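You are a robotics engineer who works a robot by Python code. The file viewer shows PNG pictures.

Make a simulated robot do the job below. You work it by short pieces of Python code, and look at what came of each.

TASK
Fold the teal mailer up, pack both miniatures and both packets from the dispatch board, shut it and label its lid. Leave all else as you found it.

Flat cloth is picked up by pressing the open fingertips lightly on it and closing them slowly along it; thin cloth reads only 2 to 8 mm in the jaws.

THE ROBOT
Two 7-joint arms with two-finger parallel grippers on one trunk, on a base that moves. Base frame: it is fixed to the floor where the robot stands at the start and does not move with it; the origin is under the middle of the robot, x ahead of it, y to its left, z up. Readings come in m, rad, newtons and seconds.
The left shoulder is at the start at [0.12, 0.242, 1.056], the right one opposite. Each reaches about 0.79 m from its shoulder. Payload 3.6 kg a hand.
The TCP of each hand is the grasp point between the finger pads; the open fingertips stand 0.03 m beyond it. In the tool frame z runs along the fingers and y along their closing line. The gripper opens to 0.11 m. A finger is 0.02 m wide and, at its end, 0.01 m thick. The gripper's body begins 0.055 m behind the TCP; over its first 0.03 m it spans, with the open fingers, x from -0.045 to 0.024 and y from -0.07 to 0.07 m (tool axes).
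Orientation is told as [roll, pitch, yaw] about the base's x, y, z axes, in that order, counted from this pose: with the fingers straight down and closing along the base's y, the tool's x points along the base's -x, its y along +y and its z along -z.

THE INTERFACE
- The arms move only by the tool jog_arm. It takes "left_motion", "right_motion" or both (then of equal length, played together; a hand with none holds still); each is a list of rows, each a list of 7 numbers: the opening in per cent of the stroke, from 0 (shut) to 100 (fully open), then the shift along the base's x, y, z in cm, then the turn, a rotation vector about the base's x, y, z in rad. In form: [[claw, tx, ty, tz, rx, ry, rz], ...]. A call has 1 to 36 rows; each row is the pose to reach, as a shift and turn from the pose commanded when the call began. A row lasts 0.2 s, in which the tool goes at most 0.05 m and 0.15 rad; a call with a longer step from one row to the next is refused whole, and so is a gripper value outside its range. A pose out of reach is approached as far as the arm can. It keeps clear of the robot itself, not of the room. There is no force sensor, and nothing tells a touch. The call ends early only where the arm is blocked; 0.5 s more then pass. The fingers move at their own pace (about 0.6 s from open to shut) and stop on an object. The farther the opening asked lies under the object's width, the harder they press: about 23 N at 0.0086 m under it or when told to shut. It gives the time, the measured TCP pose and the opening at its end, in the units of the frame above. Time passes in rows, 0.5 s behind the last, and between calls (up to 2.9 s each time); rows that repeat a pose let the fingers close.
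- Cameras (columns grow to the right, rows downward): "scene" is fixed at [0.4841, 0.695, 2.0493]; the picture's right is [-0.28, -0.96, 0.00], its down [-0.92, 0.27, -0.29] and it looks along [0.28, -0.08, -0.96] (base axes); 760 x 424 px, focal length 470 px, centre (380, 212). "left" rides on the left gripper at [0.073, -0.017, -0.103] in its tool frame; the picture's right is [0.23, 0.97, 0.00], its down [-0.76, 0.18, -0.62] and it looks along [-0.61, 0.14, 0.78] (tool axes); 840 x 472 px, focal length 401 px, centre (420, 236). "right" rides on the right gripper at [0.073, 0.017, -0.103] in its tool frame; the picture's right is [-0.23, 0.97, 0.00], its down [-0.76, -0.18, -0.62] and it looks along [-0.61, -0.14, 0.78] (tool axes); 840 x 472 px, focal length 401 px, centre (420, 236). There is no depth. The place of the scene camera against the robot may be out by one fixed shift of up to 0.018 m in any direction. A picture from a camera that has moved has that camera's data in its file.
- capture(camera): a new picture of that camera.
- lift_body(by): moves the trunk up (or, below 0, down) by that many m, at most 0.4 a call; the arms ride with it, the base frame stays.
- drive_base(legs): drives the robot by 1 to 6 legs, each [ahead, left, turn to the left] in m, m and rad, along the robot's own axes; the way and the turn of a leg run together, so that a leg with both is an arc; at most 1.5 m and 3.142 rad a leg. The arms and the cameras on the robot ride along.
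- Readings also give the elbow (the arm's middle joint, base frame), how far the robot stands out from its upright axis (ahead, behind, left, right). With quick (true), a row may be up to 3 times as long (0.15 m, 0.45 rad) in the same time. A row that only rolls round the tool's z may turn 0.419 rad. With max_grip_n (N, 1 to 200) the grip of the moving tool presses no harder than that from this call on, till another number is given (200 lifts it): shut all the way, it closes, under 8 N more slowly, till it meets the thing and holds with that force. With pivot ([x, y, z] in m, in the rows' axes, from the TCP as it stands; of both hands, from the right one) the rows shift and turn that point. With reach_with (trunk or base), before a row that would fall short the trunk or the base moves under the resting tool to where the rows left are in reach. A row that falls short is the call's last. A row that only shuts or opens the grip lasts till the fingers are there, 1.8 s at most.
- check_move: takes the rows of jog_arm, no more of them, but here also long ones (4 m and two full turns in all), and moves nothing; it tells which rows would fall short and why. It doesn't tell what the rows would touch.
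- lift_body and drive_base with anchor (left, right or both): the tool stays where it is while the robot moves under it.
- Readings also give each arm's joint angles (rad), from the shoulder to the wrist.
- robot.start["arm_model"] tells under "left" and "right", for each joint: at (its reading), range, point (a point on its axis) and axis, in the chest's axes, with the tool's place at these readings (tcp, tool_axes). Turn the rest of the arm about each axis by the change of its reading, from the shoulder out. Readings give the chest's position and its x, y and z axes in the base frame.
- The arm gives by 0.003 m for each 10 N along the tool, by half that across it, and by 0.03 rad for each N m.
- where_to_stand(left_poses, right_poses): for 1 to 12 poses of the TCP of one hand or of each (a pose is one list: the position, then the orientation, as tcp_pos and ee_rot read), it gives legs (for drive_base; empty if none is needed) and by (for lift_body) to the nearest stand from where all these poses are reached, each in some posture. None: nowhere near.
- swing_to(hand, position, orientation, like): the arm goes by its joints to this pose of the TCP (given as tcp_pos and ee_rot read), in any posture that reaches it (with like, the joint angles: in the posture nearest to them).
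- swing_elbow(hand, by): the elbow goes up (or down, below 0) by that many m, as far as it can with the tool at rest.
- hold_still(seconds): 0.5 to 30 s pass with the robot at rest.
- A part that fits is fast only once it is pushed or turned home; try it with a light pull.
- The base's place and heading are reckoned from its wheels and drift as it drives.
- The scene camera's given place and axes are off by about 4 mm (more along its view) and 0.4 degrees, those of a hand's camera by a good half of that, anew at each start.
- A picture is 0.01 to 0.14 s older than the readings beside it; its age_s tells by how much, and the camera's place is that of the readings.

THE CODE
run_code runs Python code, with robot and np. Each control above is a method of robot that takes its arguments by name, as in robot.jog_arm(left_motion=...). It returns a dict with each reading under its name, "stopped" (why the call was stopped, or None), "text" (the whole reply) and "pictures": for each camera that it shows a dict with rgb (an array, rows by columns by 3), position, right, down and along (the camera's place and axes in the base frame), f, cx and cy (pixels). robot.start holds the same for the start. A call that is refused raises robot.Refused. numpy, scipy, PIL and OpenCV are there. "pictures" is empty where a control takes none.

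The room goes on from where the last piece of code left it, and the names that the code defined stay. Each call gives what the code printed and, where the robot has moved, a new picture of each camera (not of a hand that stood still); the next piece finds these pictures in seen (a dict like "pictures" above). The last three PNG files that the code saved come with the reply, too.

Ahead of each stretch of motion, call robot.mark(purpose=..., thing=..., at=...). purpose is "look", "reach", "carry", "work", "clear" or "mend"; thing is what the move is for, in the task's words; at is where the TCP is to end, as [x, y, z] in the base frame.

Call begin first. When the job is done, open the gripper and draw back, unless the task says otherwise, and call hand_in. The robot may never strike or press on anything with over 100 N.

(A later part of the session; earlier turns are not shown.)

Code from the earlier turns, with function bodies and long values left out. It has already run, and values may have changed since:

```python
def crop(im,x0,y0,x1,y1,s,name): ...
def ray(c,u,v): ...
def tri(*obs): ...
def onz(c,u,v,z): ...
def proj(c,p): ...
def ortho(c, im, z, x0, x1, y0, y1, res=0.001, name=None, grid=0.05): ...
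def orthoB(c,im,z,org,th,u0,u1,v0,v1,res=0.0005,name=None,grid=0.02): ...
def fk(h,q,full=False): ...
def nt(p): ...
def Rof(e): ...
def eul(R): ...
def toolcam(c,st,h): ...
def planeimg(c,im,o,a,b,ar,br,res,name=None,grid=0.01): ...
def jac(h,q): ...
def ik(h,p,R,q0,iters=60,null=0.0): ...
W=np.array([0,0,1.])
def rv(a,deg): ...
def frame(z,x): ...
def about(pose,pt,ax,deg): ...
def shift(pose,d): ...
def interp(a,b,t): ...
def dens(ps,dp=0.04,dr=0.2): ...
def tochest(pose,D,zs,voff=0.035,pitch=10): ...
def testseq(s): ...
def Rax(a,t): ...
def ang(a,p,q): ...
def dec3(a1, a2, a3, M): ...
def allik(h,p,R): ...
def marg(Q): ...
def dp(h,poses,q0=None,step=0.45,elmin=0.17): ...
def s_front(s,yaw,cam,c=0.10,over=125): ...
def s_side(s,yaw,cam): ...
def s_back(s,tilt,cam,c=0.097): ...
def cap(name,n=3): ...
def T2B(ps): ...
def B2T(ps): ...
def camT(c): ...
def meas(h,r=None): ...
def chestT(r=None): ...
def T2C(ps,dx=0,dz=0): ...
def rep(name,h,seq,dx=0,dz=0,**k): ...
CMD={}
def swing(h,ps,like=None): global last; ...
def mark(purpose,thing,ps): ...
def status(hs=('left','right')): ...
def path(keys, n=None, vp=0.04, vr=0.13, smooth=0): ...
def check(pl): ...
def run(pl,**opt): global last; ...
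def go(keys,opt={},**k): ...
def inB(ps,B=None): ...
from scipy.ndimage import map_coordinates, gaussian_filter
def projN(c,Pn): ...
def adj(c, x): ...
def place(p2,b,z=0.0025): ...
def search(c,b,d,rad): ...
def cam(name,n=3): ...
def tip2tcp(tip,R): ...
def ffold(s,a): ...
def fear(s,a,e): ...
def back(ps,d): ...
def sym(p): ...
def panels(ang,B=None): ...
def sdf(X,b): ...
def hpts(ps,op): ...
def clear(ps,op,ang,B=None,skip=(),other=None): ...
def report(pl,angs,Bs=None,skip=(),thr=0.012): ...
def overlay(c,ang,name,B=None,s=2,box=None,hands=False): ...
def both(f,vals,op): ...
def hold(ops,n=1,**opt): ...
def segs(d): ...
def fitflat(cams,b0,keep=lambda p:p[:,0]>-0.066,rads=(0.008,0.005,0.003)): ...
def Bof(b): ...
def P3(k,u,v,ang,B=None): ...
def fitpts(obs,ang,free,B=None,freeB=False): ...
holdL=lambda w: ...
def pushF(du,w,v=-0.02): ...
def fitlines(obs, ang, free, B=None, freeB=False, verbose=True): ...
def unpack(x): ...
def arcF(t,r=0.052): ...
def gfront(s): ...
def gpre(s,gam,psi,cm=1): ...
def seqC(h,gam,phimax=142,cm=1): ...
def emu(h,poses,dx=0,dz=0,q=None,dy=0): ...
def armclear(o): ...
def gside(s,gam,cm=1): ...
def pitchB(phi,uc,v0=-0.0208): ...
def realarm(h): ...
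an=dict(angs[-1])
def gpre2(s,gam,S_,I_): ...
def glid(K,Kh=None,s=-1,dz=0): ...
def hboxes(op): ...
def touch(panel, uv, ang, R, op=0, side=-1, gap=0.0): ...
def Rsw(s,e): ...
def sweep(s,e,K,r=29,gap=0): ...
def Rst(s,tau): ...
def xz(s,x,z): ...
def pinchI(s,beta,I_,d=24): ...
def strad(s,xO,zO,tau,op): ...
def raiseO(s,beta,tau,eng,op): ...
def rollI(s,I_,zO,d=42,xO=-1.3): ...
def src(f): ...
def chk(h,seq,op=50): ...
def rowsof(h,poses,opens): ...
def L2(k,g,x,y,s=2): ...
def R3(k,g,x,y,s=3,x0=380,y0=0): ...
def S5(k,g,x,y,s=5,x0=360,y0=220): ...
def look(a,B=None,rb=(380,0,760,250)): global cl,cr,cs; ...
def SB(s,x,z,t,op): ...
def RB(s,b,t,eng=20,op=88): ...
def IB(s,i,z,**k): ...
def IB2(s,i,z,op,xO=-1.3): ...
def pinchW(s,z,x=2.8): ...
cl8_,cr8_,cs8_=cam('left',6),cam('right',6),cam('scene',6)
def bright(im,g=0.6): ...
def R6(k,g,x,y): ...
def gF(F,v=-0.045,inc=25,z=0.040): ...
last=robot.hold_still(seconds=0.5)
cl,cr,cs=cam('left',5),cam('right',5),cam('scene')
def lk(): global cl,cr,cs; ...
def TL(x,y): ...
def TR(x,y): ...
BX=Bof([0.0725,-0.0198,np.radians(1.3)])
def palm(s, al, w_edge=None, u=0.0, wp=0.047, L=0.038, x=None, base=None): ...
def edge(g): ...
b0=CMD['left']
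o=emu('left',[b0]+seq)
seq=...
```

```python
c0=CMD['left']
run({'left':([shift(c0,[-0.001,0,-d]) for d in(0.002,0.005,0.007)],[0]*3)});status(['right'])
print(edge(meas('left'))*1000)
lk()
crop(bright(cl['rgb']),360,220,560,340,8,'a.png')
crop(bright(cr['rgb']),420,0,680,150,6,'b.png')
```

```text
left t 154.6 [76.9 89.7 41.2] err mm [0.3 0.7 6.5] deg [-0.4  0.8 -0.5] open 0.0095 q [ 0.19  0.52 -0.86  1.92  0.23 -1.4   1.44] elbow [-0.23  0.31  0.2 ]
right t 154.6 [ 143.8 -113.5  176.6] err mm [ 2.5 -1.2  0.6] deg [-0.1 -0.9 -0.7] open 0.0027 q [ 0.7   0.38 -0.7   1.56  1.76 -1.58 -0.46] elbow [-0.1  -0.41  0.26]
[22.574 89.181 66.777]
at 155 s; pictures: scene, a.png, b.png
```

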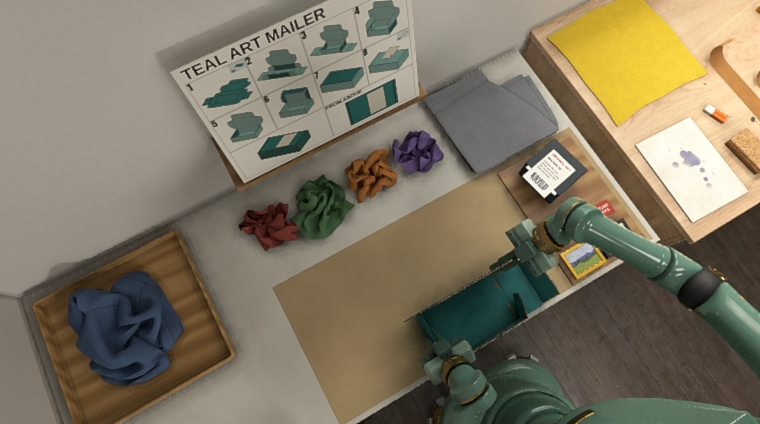

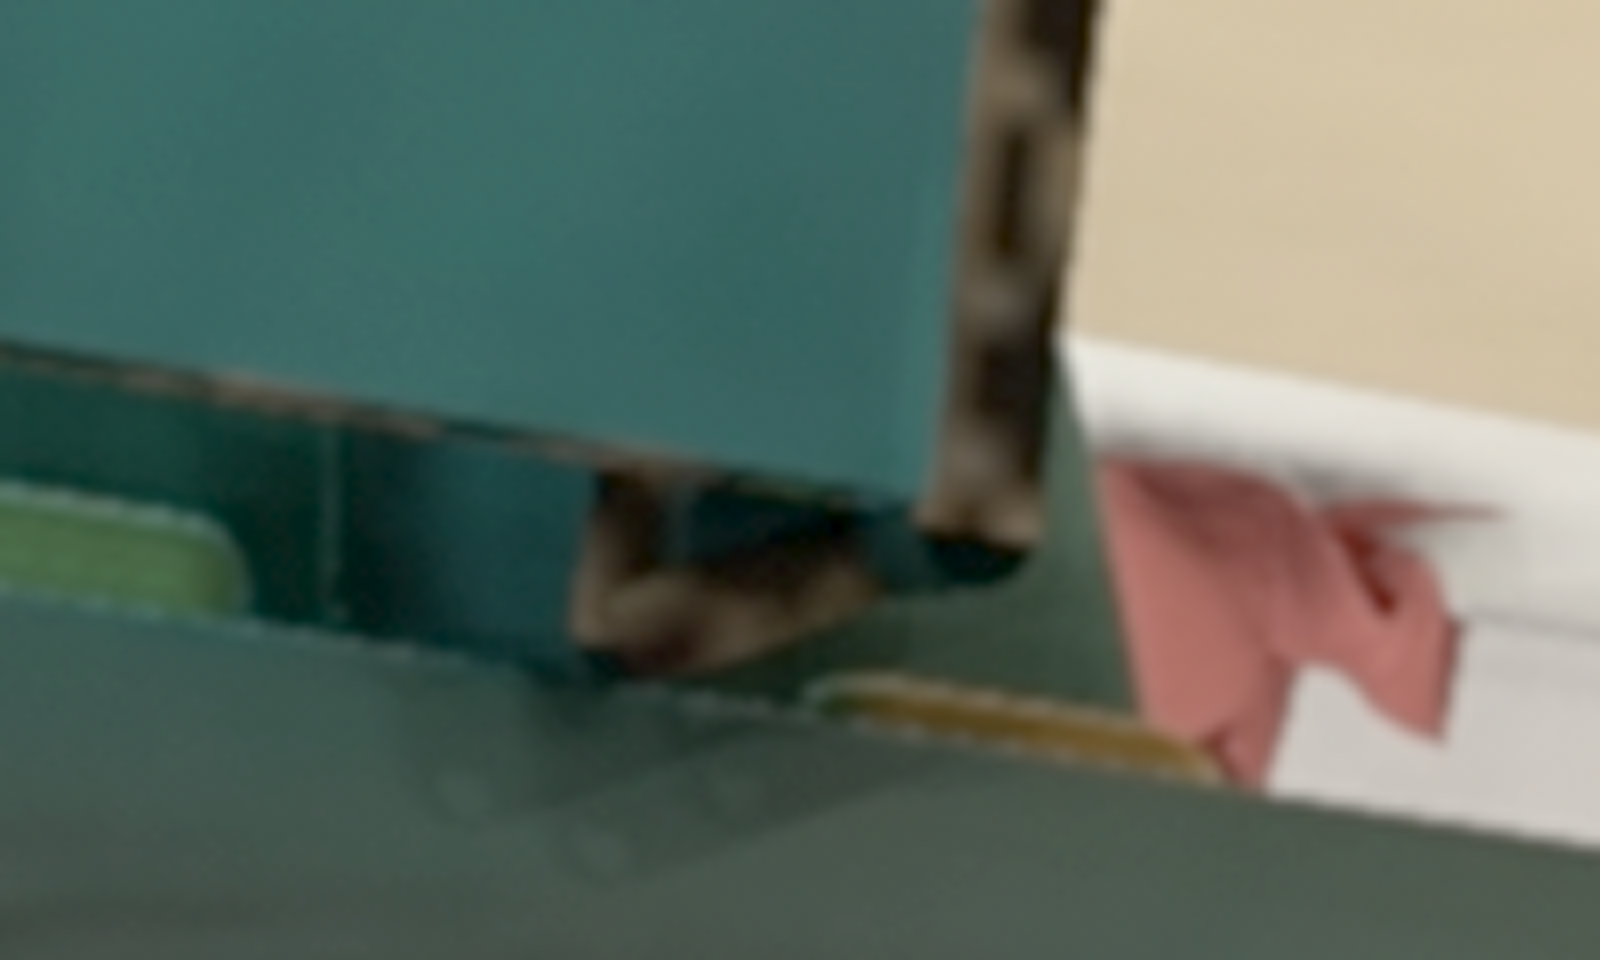

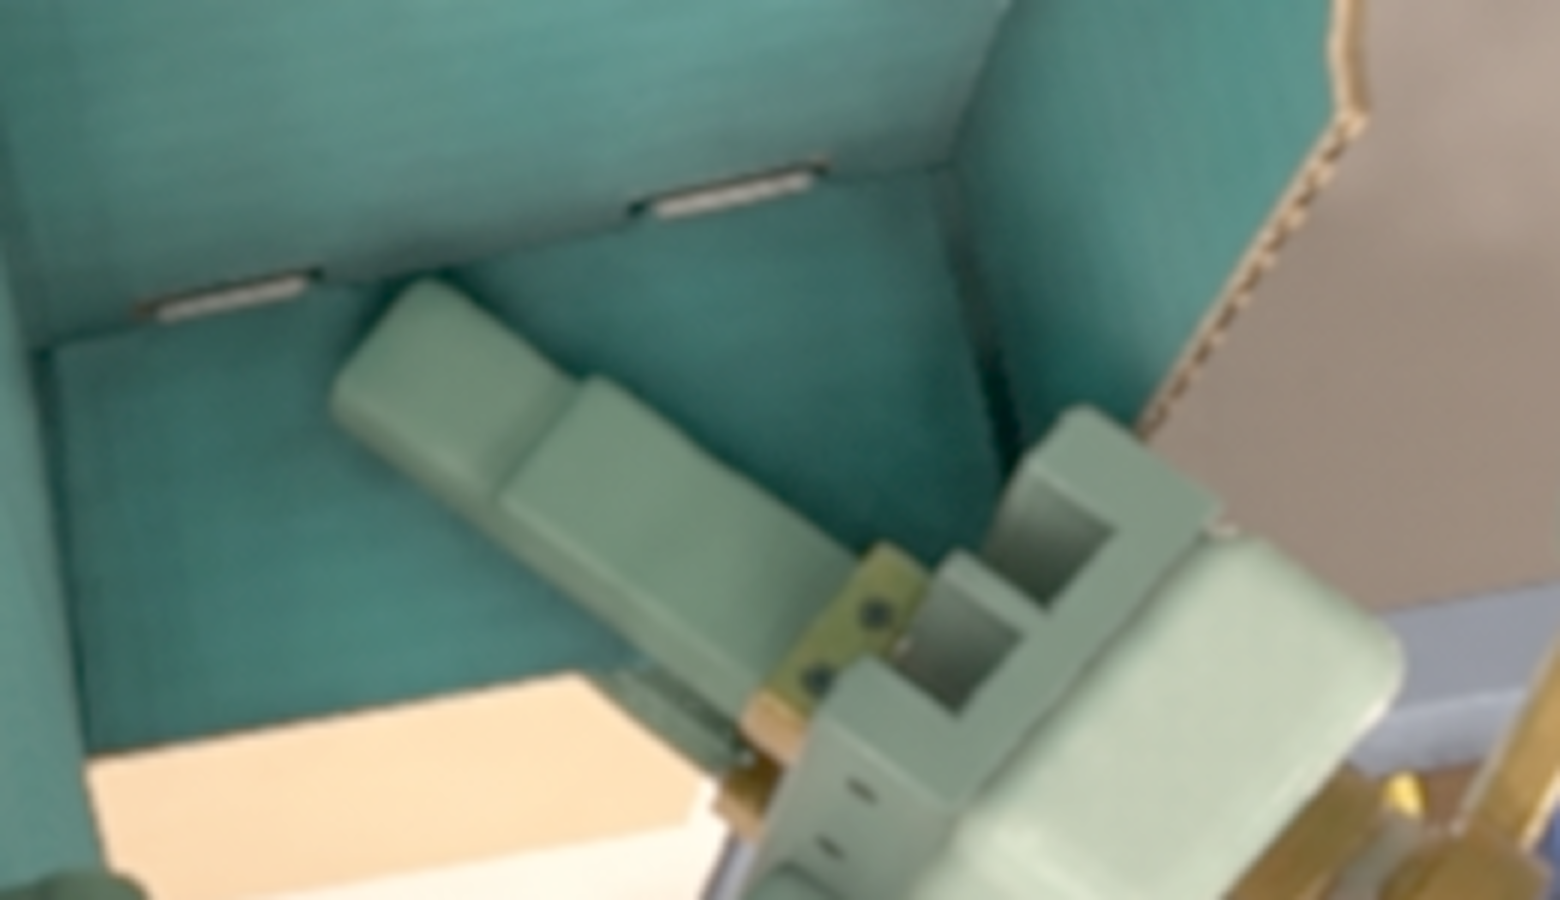

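```python
print(cl['position'],cr['position'])
o=[R6('Il',(60.1,244.6),55,348),R6('Il',(-60.1,244.6),935,168),R6('base',(-50,107),828,163),R6('base',(-20,107),630,208),R6('base',(20,107),323,273),R6('base',(50,107),138,310),
(cl,'Ol',(-67,175.9),360+980/8,220+530/8),(cl,'Ol',((-67,113),(-67,175.9)),515,0),(cl,'F',((-129.7,-110),(-129.7,110)),0,190),(cl,'F',((-129.7,-110),(-129.7,110)),360,220+350/8)]
a2,B2=fitlines(o,an,['F','Ol'],BX,True)
Bq=B2
im=planeimg(cl,bright(cl['rgb'],0.45),Bq[0]+Bq[1]@np.array([-0.0635,0,0]),Bq[1][:,1],W,(0.095,0.12),(0.055,0.073),0.00002,'a.png',grid=0.002)
im=planeimg(cr,bright(cr['rgb'],0.6),Bq[0]+Bq[1]@np.array([0,0.1045,0]),Bq[1][:,0],W,(-0.07,0.07),(-0.006,0.018),0.0001,'b.png',grid=0)
```

```text
[-0.049  0.073  0.071] [ 0.123 -0.245  0.198]
{'F': 95.8, 'Ol': 89.3} [ 77.5 -20.4   0. ] -0.44 [ 1.5  0.9 -3.4  2.   1.  -0.5 -2.2 -0.6  1.9 -1.7 -1.7 -0.8  0.4 -5.6  0.1 -4.6  2.9]
at 155 s; pictures: a.png, b.png
```

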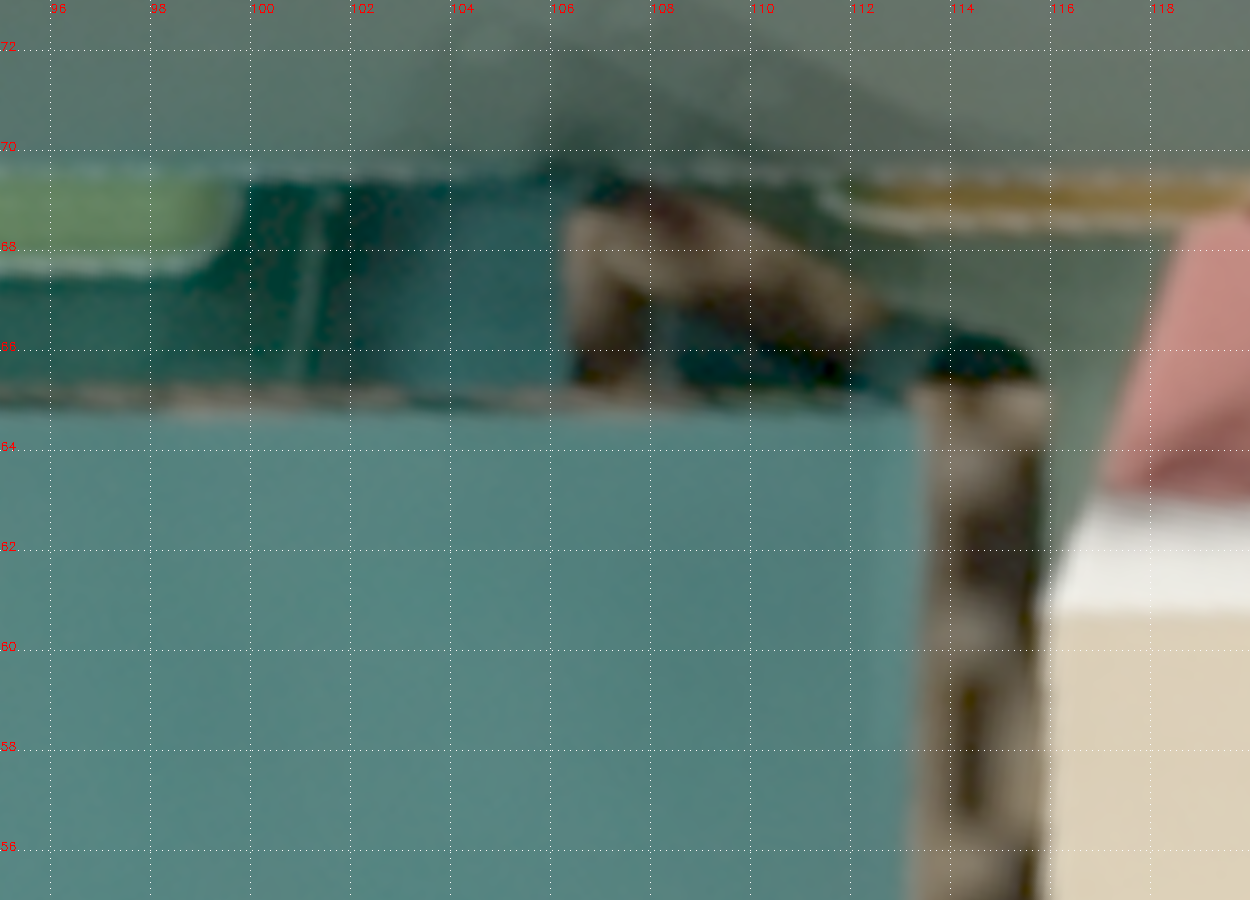

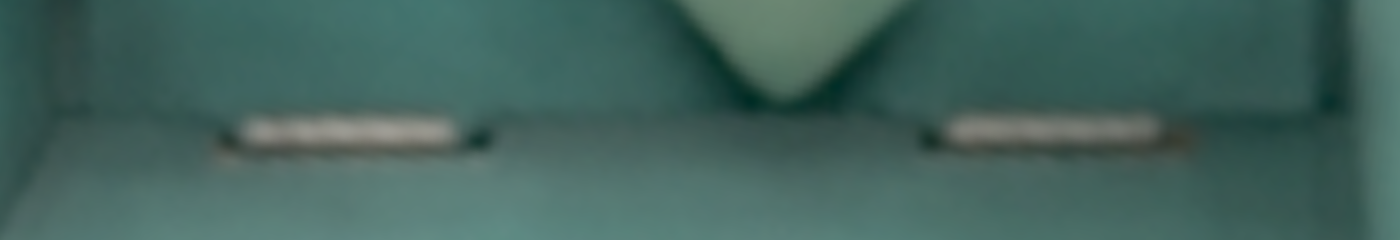

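```python
c0=CMD['left']
run({'left':([shift(c0,[0,-0.0005,-0.002]),shift(c0,[0,-0.001,-0.004])],[0]*2)});status(['right'])
print(edge(meas('left'))*1000)
lk()
def prof():
    planeimg(cl,bright(cl['rgb'],0.45),Bq[0]+Bq[1]@np.array([-0.0635,0,0]),Bq[1][:,1],W,(0.1,0.12),(0.06,0.073),0.00002,'a.png',grid=0.002)
    planeimg(cr,bright(cr['rgb'],0.6),Bq[0]+Bq[1]@np.array([0,0.1045,0]),Bq[1][:,0],W,(-0.07,0.07),(-0.006,0.018),0.0001,'b.png',grid=0)
prof()
```

```text
left t 155.5 [76.9 89.5 41.3] err mm [ 0.3  1.5 10.6] deg [-0.2  0.7 -0.1] open 0.0095 q [ 0.19  0.51 -0.86  1.91  0.22 -1.4   1.44] elbow [-0.23  0.31  0.2 ]
right t 155.5 [ 142.1 -112.9  175.4] err mm [ 0.8 -0.6 -0.6] deg [-0.  -0.7 -0.5] open 0.0027 q [ 0.7   0.38 -0.7   1.56  1.76 -1.58 -0.46] elbow [-0.09 -0.4   0.26]
[22.581 88.524 66.769]
at 156 s; pictures: scene, a.png, b.png
```

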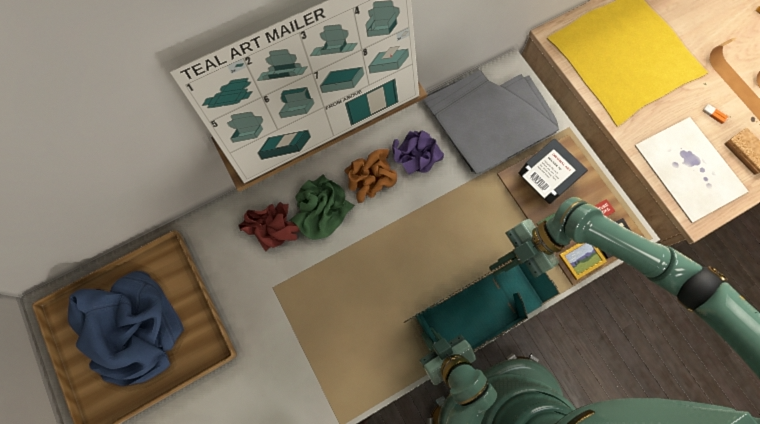

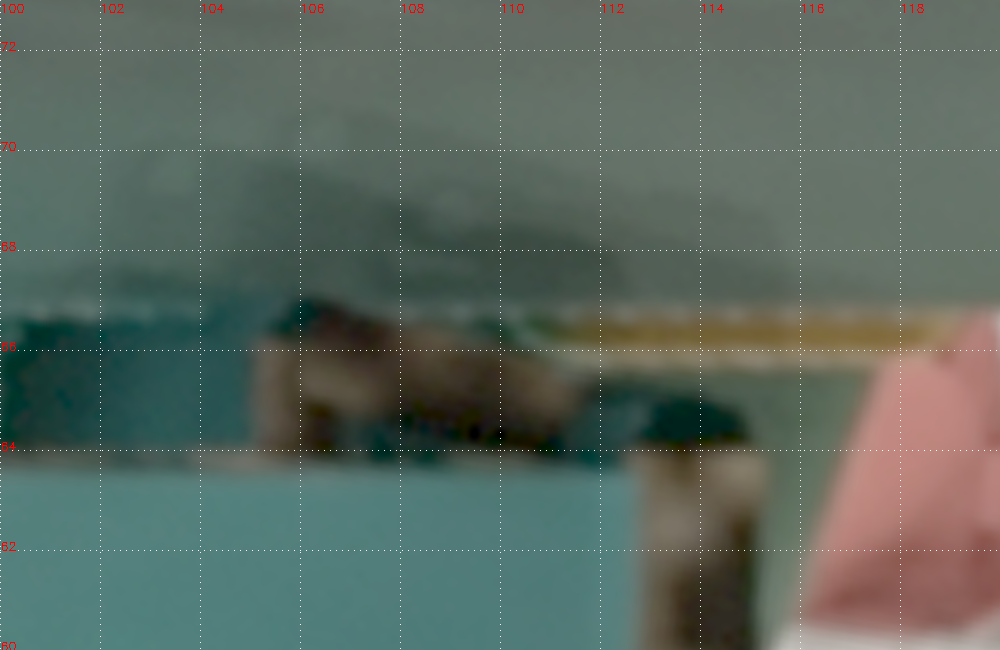

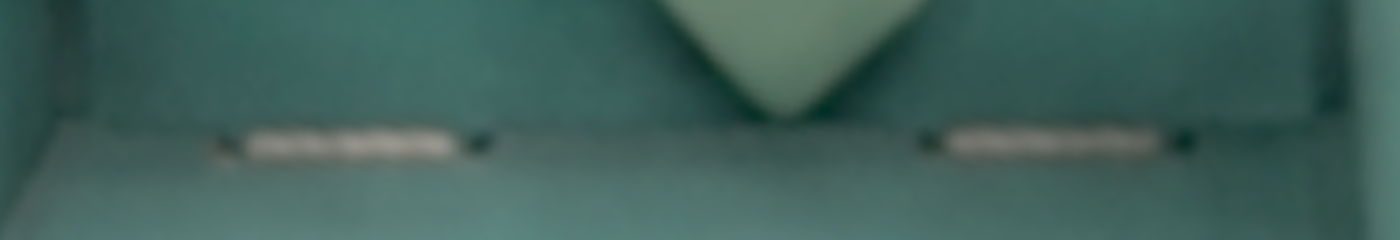

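```python
last=robot.hold_still(seconds=0.5);status();print(edge(meas('left'))*1000)
lk();prof()
crop(bright(cr['rgb']),420,0,600,80,8,'c.png')
```

```text
left t 156.6 [76.8 89.3 40.8] err mm [ 0.2  1.3 10.1] deg [-0.1  0.7  0.1] open 0.0096 q [ 0.19  0.51 -0.86  1.91  0.22 -1.4   1.44] elbow [-0.23  0.31  0.2 ]
right t 156.6 [ 142.  -113.   175.4] err mm [ 0.7 -0.7 -0.6] deg [-0.  -0.7 -0.5] open 0.0027 q [ 0.7   0.38 -0.7   1.56  1.76 -1.58 -0.46] elbow [-0.09 -0.4   0.26]
[22.47  88.08  66.324]
at 157 s; pictures: scene, a.png, b.png, c.png
```

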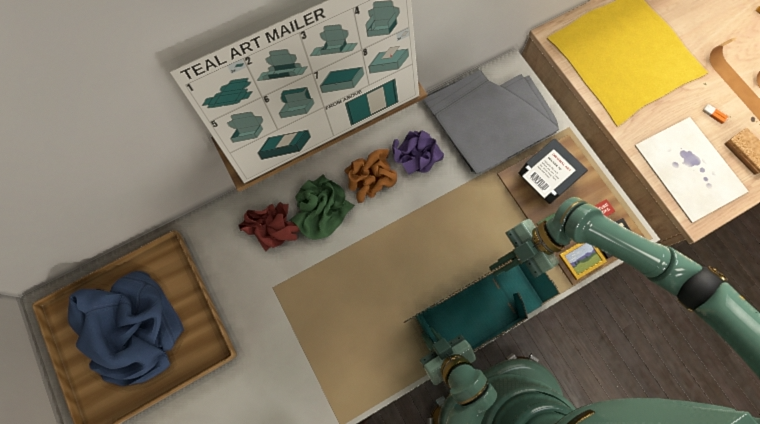

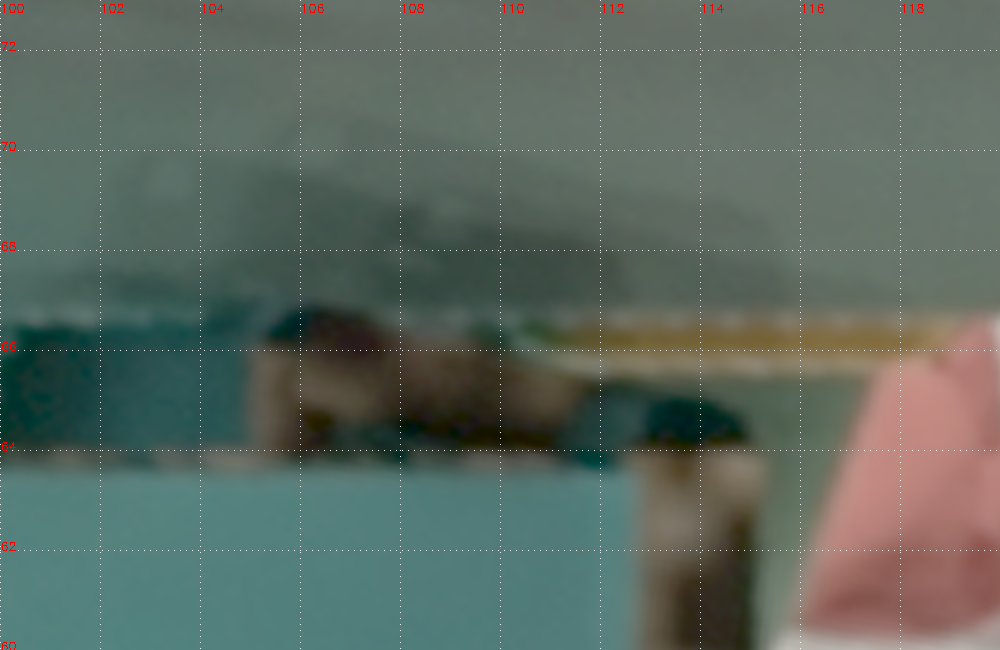

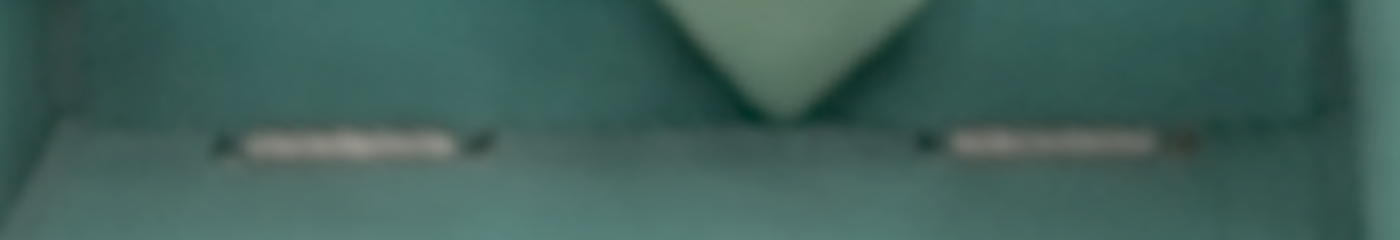

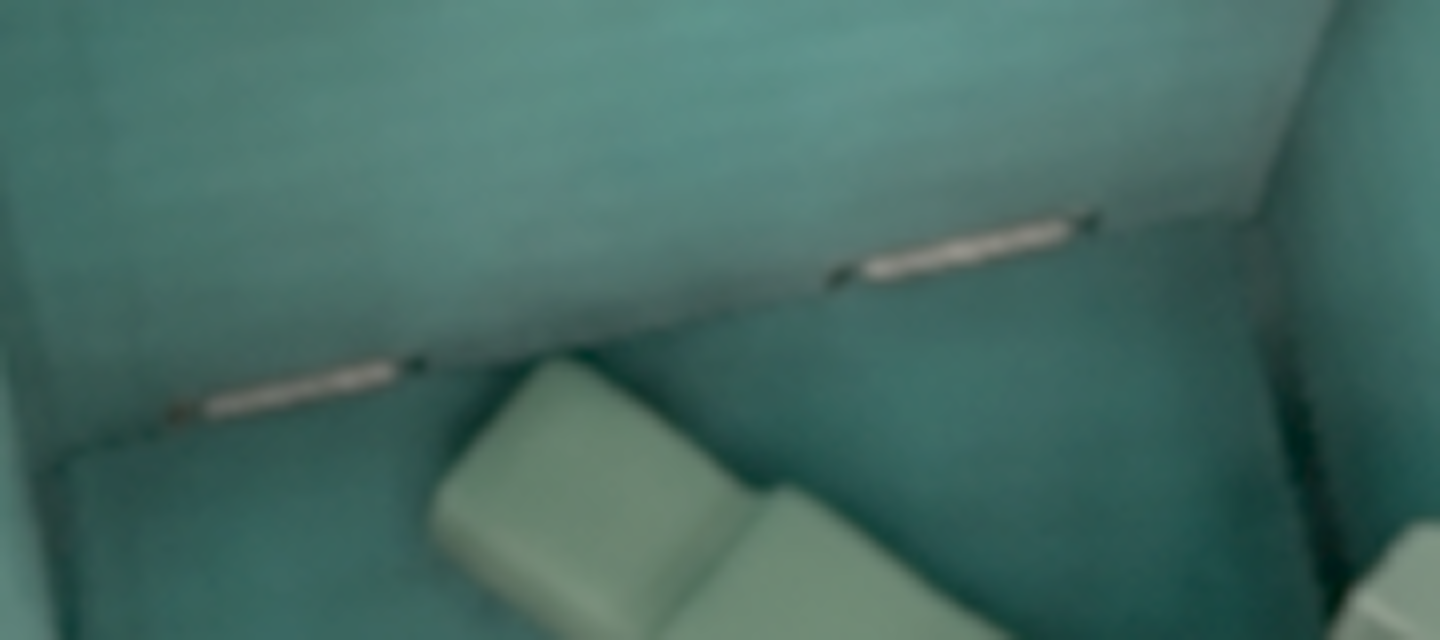

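```python
c0=CMD['left']
run({'left':([shift(c0,[0,-0.0003,-0.0015]),shift(c0,[0,-0.0005,-0.003]),shift(c0,[0,-0.0005,-0.003])],[0]*3)});status(['right'])
last=robot.hold_still(seconds=0.5);status(['left']);print(edge(meas('left'))*1000)
lk();prof()
crop(bright(cr['rgb']),420,0,600,80,8,'c.png')
```

```text
left t 157.3 [77.9 90.1 39. ] err mm [ 1.3  2.6 11.3] deg [-0.3  0.9 -0.1] open 0.0102 q [ 0.19  0.51 -0.86  1.91  0.22 -1.4   1.44] elbow [-0.24  0.31  0.2 ]
right t 157.3 [ 141.9 -113.1  175.5] err mm [ 0.6 -0.7 -0.5] deg [-0.  -0.7 -0.5] open 0.0027 q [ 0.7   0.38 -0.7   1.56  1.76 -1.58 -0.46] elbow [-0.09 -0.4   0.26]
left t 157.8 [77.8 90.1 39. ] err mm [ 1.2  2.6 11.3] deg [-0.3  0.9 -0.1] open 0.0097 q [ 0.19  0.51 -0.86  1.91  0.22 -1.4   1.44] elbow [-0.24  0.31  0.2 ]
[23.52  89.149 64.632]
at 158 s; pictures: scene, a.png, b.png, c.png
```

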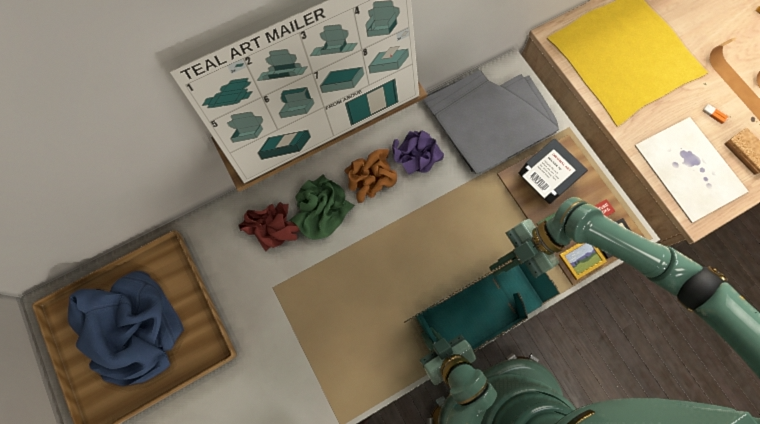

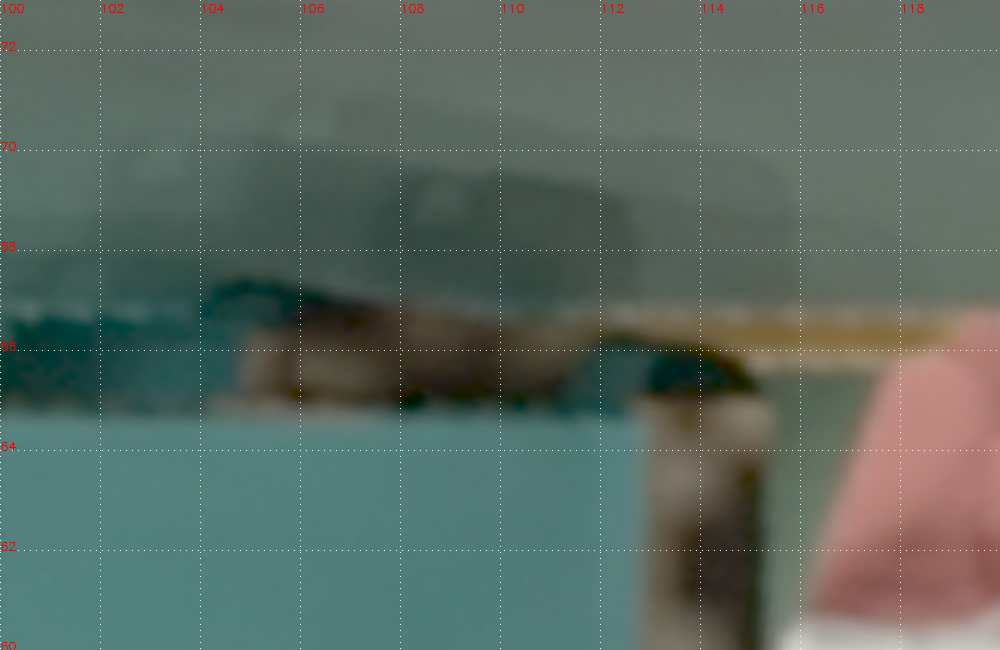

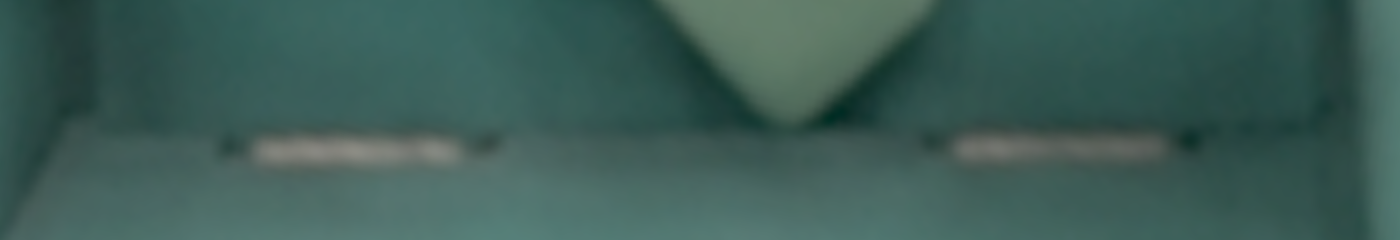

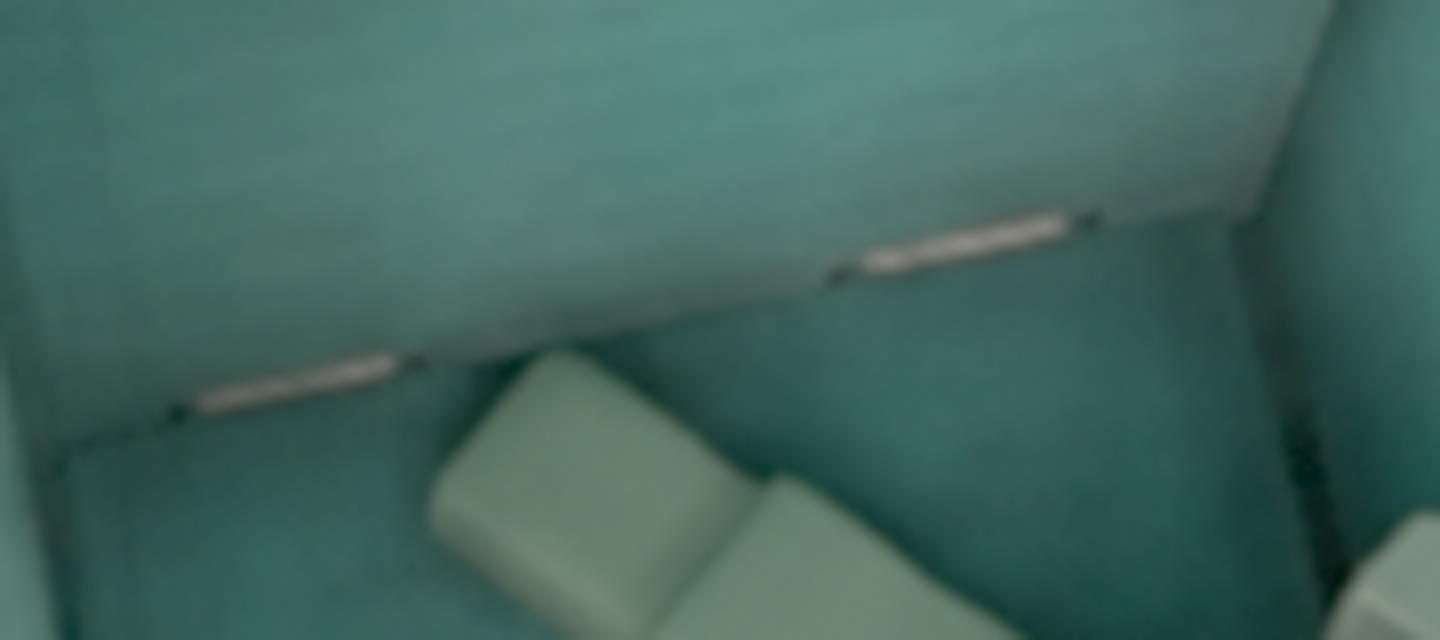

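```python
cl_p,cr_p=cl,cr
c0=CMD['left']
run({'left':([shift(c0,[0,0.001,0.005]),shift(c0,[0,0.002,0.011]),shift(c0,[0,0.002,0.0145]),shift(c0,[0,0.002,0.0145])],[0,0,0,15])});status(['right'])
print(edge(meas('left'))*1000)
lk();prof()
crop(bright(cr['rgb']),420,0,680,150,6,'c.png')
```

```text
left t 159.4 [78.2 90.1 42.6] err mm [1.6 0.6 0.4] deg [-0.2 -0.   0.2] open 0.0162 q [ 0.18  0.51 -0.86  1.92  0.2  -1.4   1.45] elbow [-0.24  0.31  0.2 ]
right t 159.4 [ 141.9 -111.8  176. ] err mm [ 0.6  0.5 -0. ] deg [ 0.1 -0.   0.2] open 0.0025 q [ 0.71  0.38 -0.7   1.54  1.78 -1.59 -0.47] elbow [-0.09 -0.4   0.26]
[23.56  88.82  67.416]
at 159 s; pictures: scene, left, a.png, b.png, c.png
```

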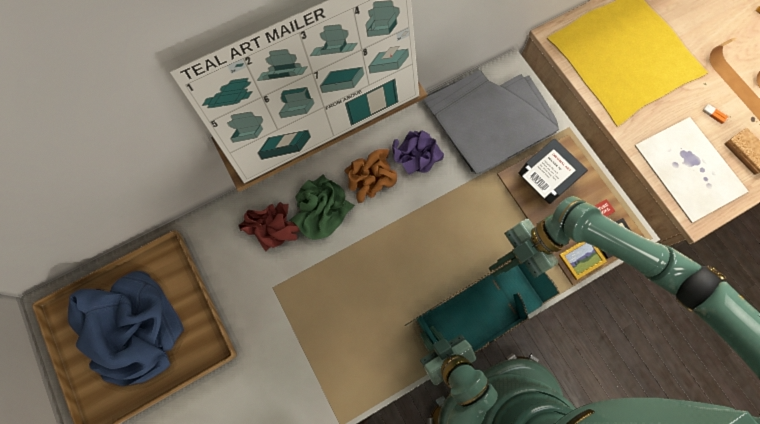

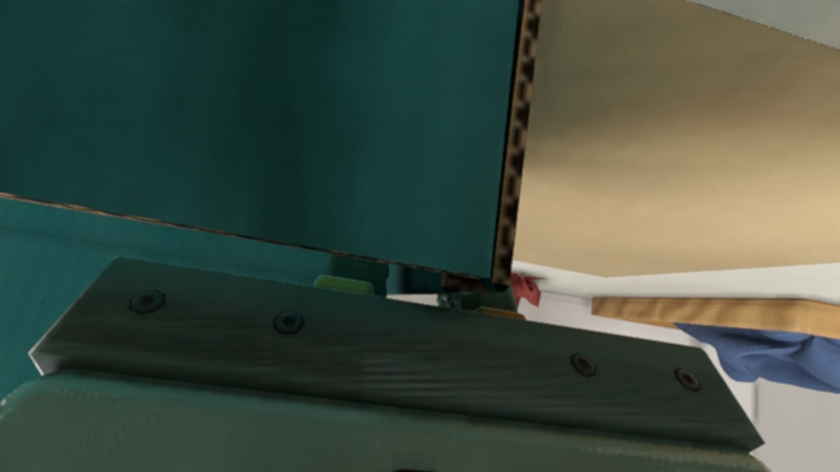

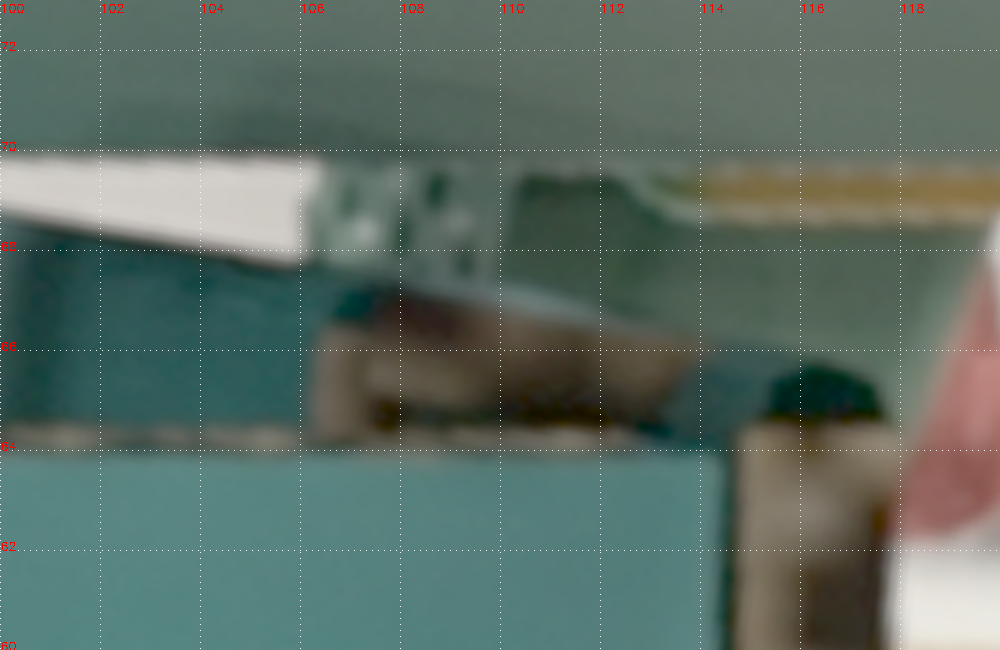

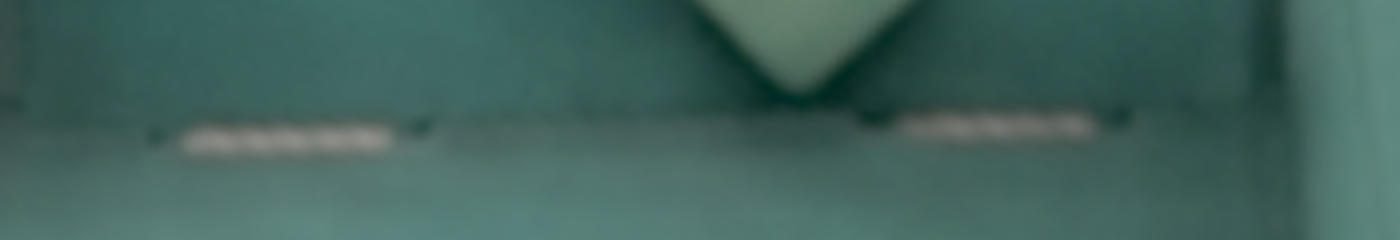

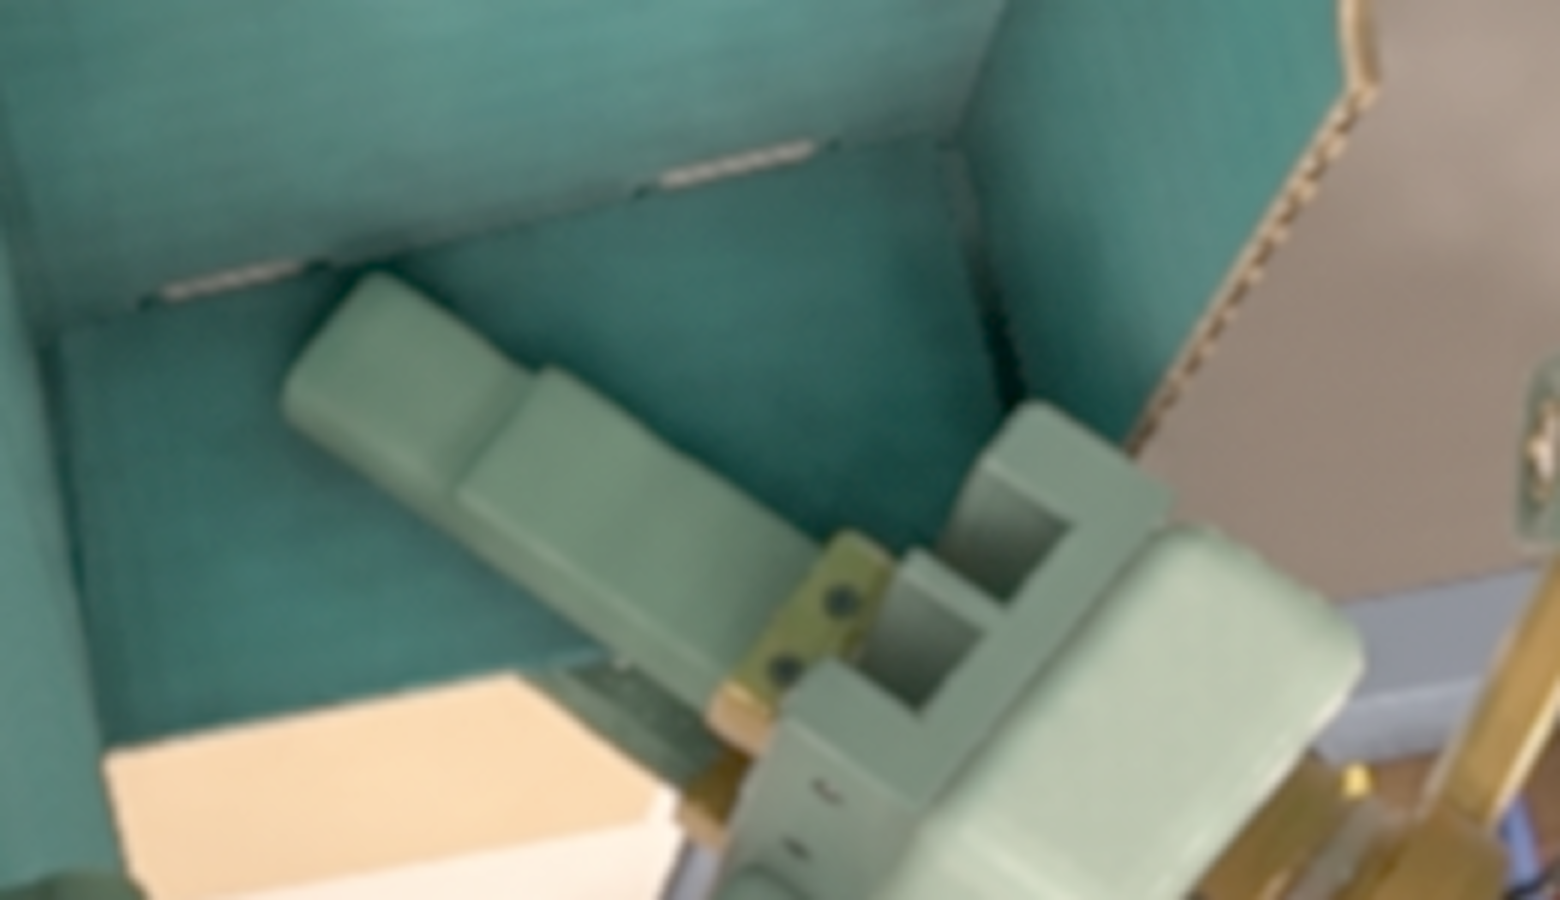

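```python
def stripw(c,p0,p1,dirw):
    # integrated white across the strip (px), relative to the teal next to it
    im=(c['rgb']/255.)**2.2;p0=np.array(p0,float);p1=np.array(p1,float);t=(p1-p0)/np.linalg.norm(p1-p0);n=np.array([-t[1],t[0]])*dirw
    s=np.arange(-6,8,0.25);a=np.linspace(0.2,0.8,30)
    Q=p0+(p1-p0)*a[:,None,None]+n*s[None,:,None]
    pr=np.stack([map_coordinates(im[...,k],[Q[...,1]-0.5,Q[...,0]-0.5],order=1).mean(0) for k in range(3)],1)
    wall=pr[-10:].mean(0);base_=pr[:6].mean(0);ex=pr[:,0]-np.interp(s,[-4,4],[base_[0],wall[0]])
    return round(float(ex.sum()*0.25/wall[1]),2),round(float(ex.max()/wall[1]),2),wall.round(3),round(float(np.linalg.norm(p1-p0)),1)
f=lambda x,y,s=6:(420+x/s,y/s)
print('free',stripw(cr8_,f(185,298),f(358,255),1),stripw(cr8_,f(750,158),f(938,110),1))
print('pressed',stripw(cr_p,f(197,403,8),f(395,362,8),1),stripw(cr_p,f(860,266,8),f(1068,222,8),1))
print('now',stripw(cr,f(163,294),f(303,266),1),stripw(cr,f(662,180),f(812,148),1))
crop(cr['rgb'],430,10,570,65,11,'a.png');crop(cr_p['rgb'],430,10,570,65,11,'b.png')
```

```text
free (12.33, 4.56, array([0.014, 0.088, 0.07 ]), 29.7) (10.99, 3.99, array([0.033, 0.178, 0.15 ]), 32.3)
pressed (3.79, 1.56, array([0.002, 0.016, 0.012]), 25.3) (6.26, 2.45, array([0.005, 0.028, 0.024]), 26.6)
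now (5.98, 2.43, array([0.002, 0.014, 0.011]), 23.8) (5.54, 2.27, array([0.006, 0.033, 0.028]), 25.6)
at 159 s; pictures: a.png, b.png
```

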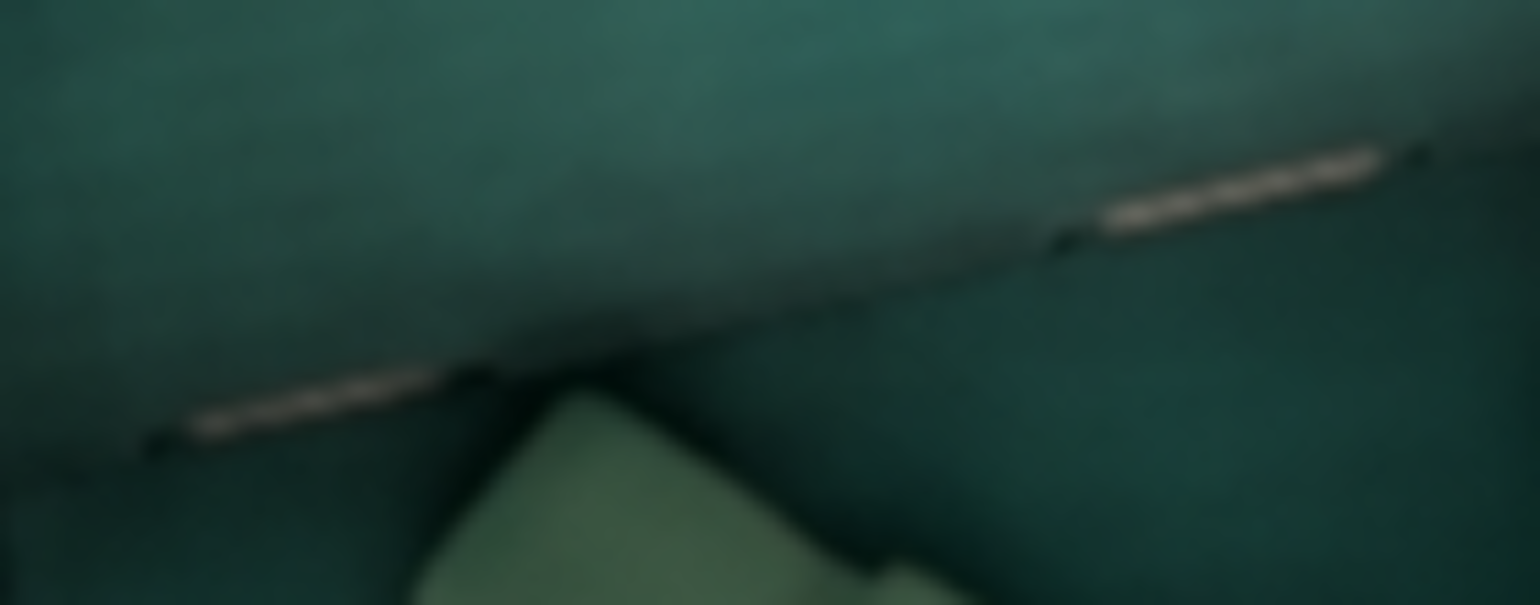

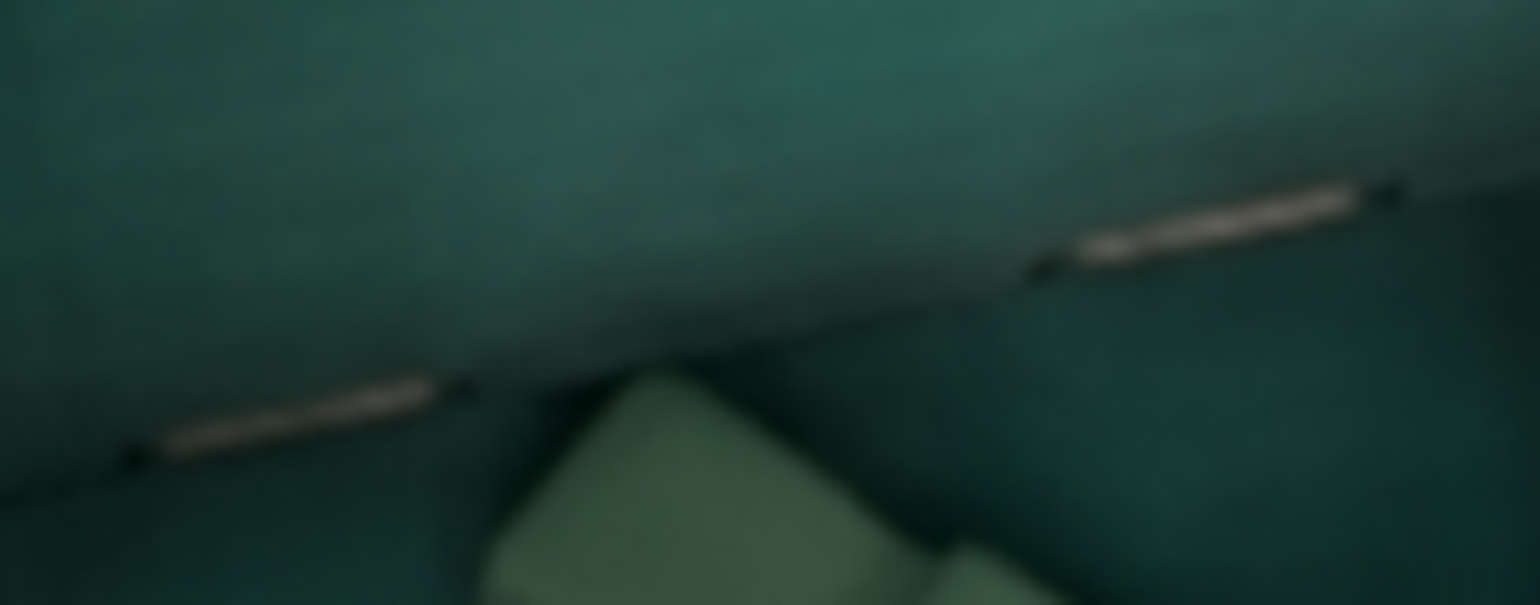

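```python
an.update(Sl=78,Il=102,Ol=89,F=88,K=88,L=2.5,Ir=64)
overlay(cs,an,'a.png',s=5,box=(360,220,580,424))
o=[R6('base',(-50,107),835,146),R6('base',(-20,107),635,192),R6('base',(20,107),325,264),R6('base',(50,107),142,303),R6('K',(129.7,110),104,755),
(cl,'Ol',(-67,175.9),502,283),(cl,'Ol',((-67,113),(-67,175.9)),532,0),(cl,'F',((-129.7,-110),(-129.7,110)),0,194),(cl,'F',((-129.7,-110),(-129.7,110)),400,266)]
a2,B2=fitlines(o,an,['F','Ol','K'],BX,True)
def rightseq(B):
    s=-1;I=lambda p:inB(p,B)
    q=[I(sweep(s,e,84)) for e in (0,26,53,79,106,132,160)]
    q+=[shift(q[-2],[0,0,0.05]),I(back(pinchI(s,0,64),0.05)),I(pinchI(s,0,64)),I(pinchI(s,30,58)),I(pinchI(s,56,44))]
    q+=[I(strad(s,-69,56,11,86)[0]),I(raiseO(s,30,35,20,88)[0]),I(raiseO(s,88,44,20,88)[0]),I(rollI(s,98,42)[0]),I(strad(s,-1.3,41,0,36)[0]),I(strad(s,-0.5,27,0,9)[0])]
    q+=[palm(s,42,0.066,base=q[-1],wp=0.049)]
    return q
for du,dv in((0,0),(0.03,0),(0.0,-0.03),(0.03,-0.03)):
    B=Bof([0.072+du,-0.019+dv,np.radians(1.0)]);q=rightseq(B)
    o=emu('right',[CMD['right'],back(CMD['right'],0.08)]+q);Q=np.array([x[0] for x in o])
    print(du,dv,'maxerr',round(max(x[1] for x in o),4),'q6',Q[:,5].min().round(2),Q[:,5].max().round(2),'q7',Q[:,6].min().round(2),Q[:,6].max().round(2),armclear(o))
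chk('right',[back(CMD['right'],0.08)]+rightseq(Bof([0.072,-0.019,np.radians(1.0)])))
```

```text
{'F': 95.6, 'Ol': 89.1, 'K': 92.1} [ 79.6 -16.2   0. ] 3.68 [-0.2 -1.5 -3.4 -0.1  1.5 -0.4 -1.9  1.6 -0.2 -1.   0.3 -3.9  0.3 -0.3  2.6]
0 0 maxerr 0.0076 q6 -2.86 -1.46 q7 -0.76 2.1 {'racks': (0.474, 30), 'blue': (0.484, 30), 'disp': (0.099, 14), 'board': (0.144, 59), 'table': (0.153, 104)}
0.03 0 maxerr 0.0 q6 -2.83 -1.45 q7 -0.86 1.84 {'racks': (0.478, 30), 'blue': (0.484, 30), 'disp': (0.088, 14), 'board': (0.144, 59), 'table': (0.147, 104)}
0.0 -0.03 maxerr 0.0 q6 -2.85 -1.46 q7 -0.81 2.06 {'racks': (0.504, 30), 'blue': (0.511, 30), 'disp': (0.093, 14), 'board': (0.145, 59), 'table': (0.153, 104)}
0.03 -0.03 maxerr 0.0 q6 -2.76 -1.45 q7 -0.9 1.86 {'racks': (0.507, 30), 'blue': (0.512, 30), 'disp': (0.082, 14), 'board': (0.145, 59), 'table': (0.147, 104)}
every row is in reach
at 159 s; pictures: scene, a.png
```

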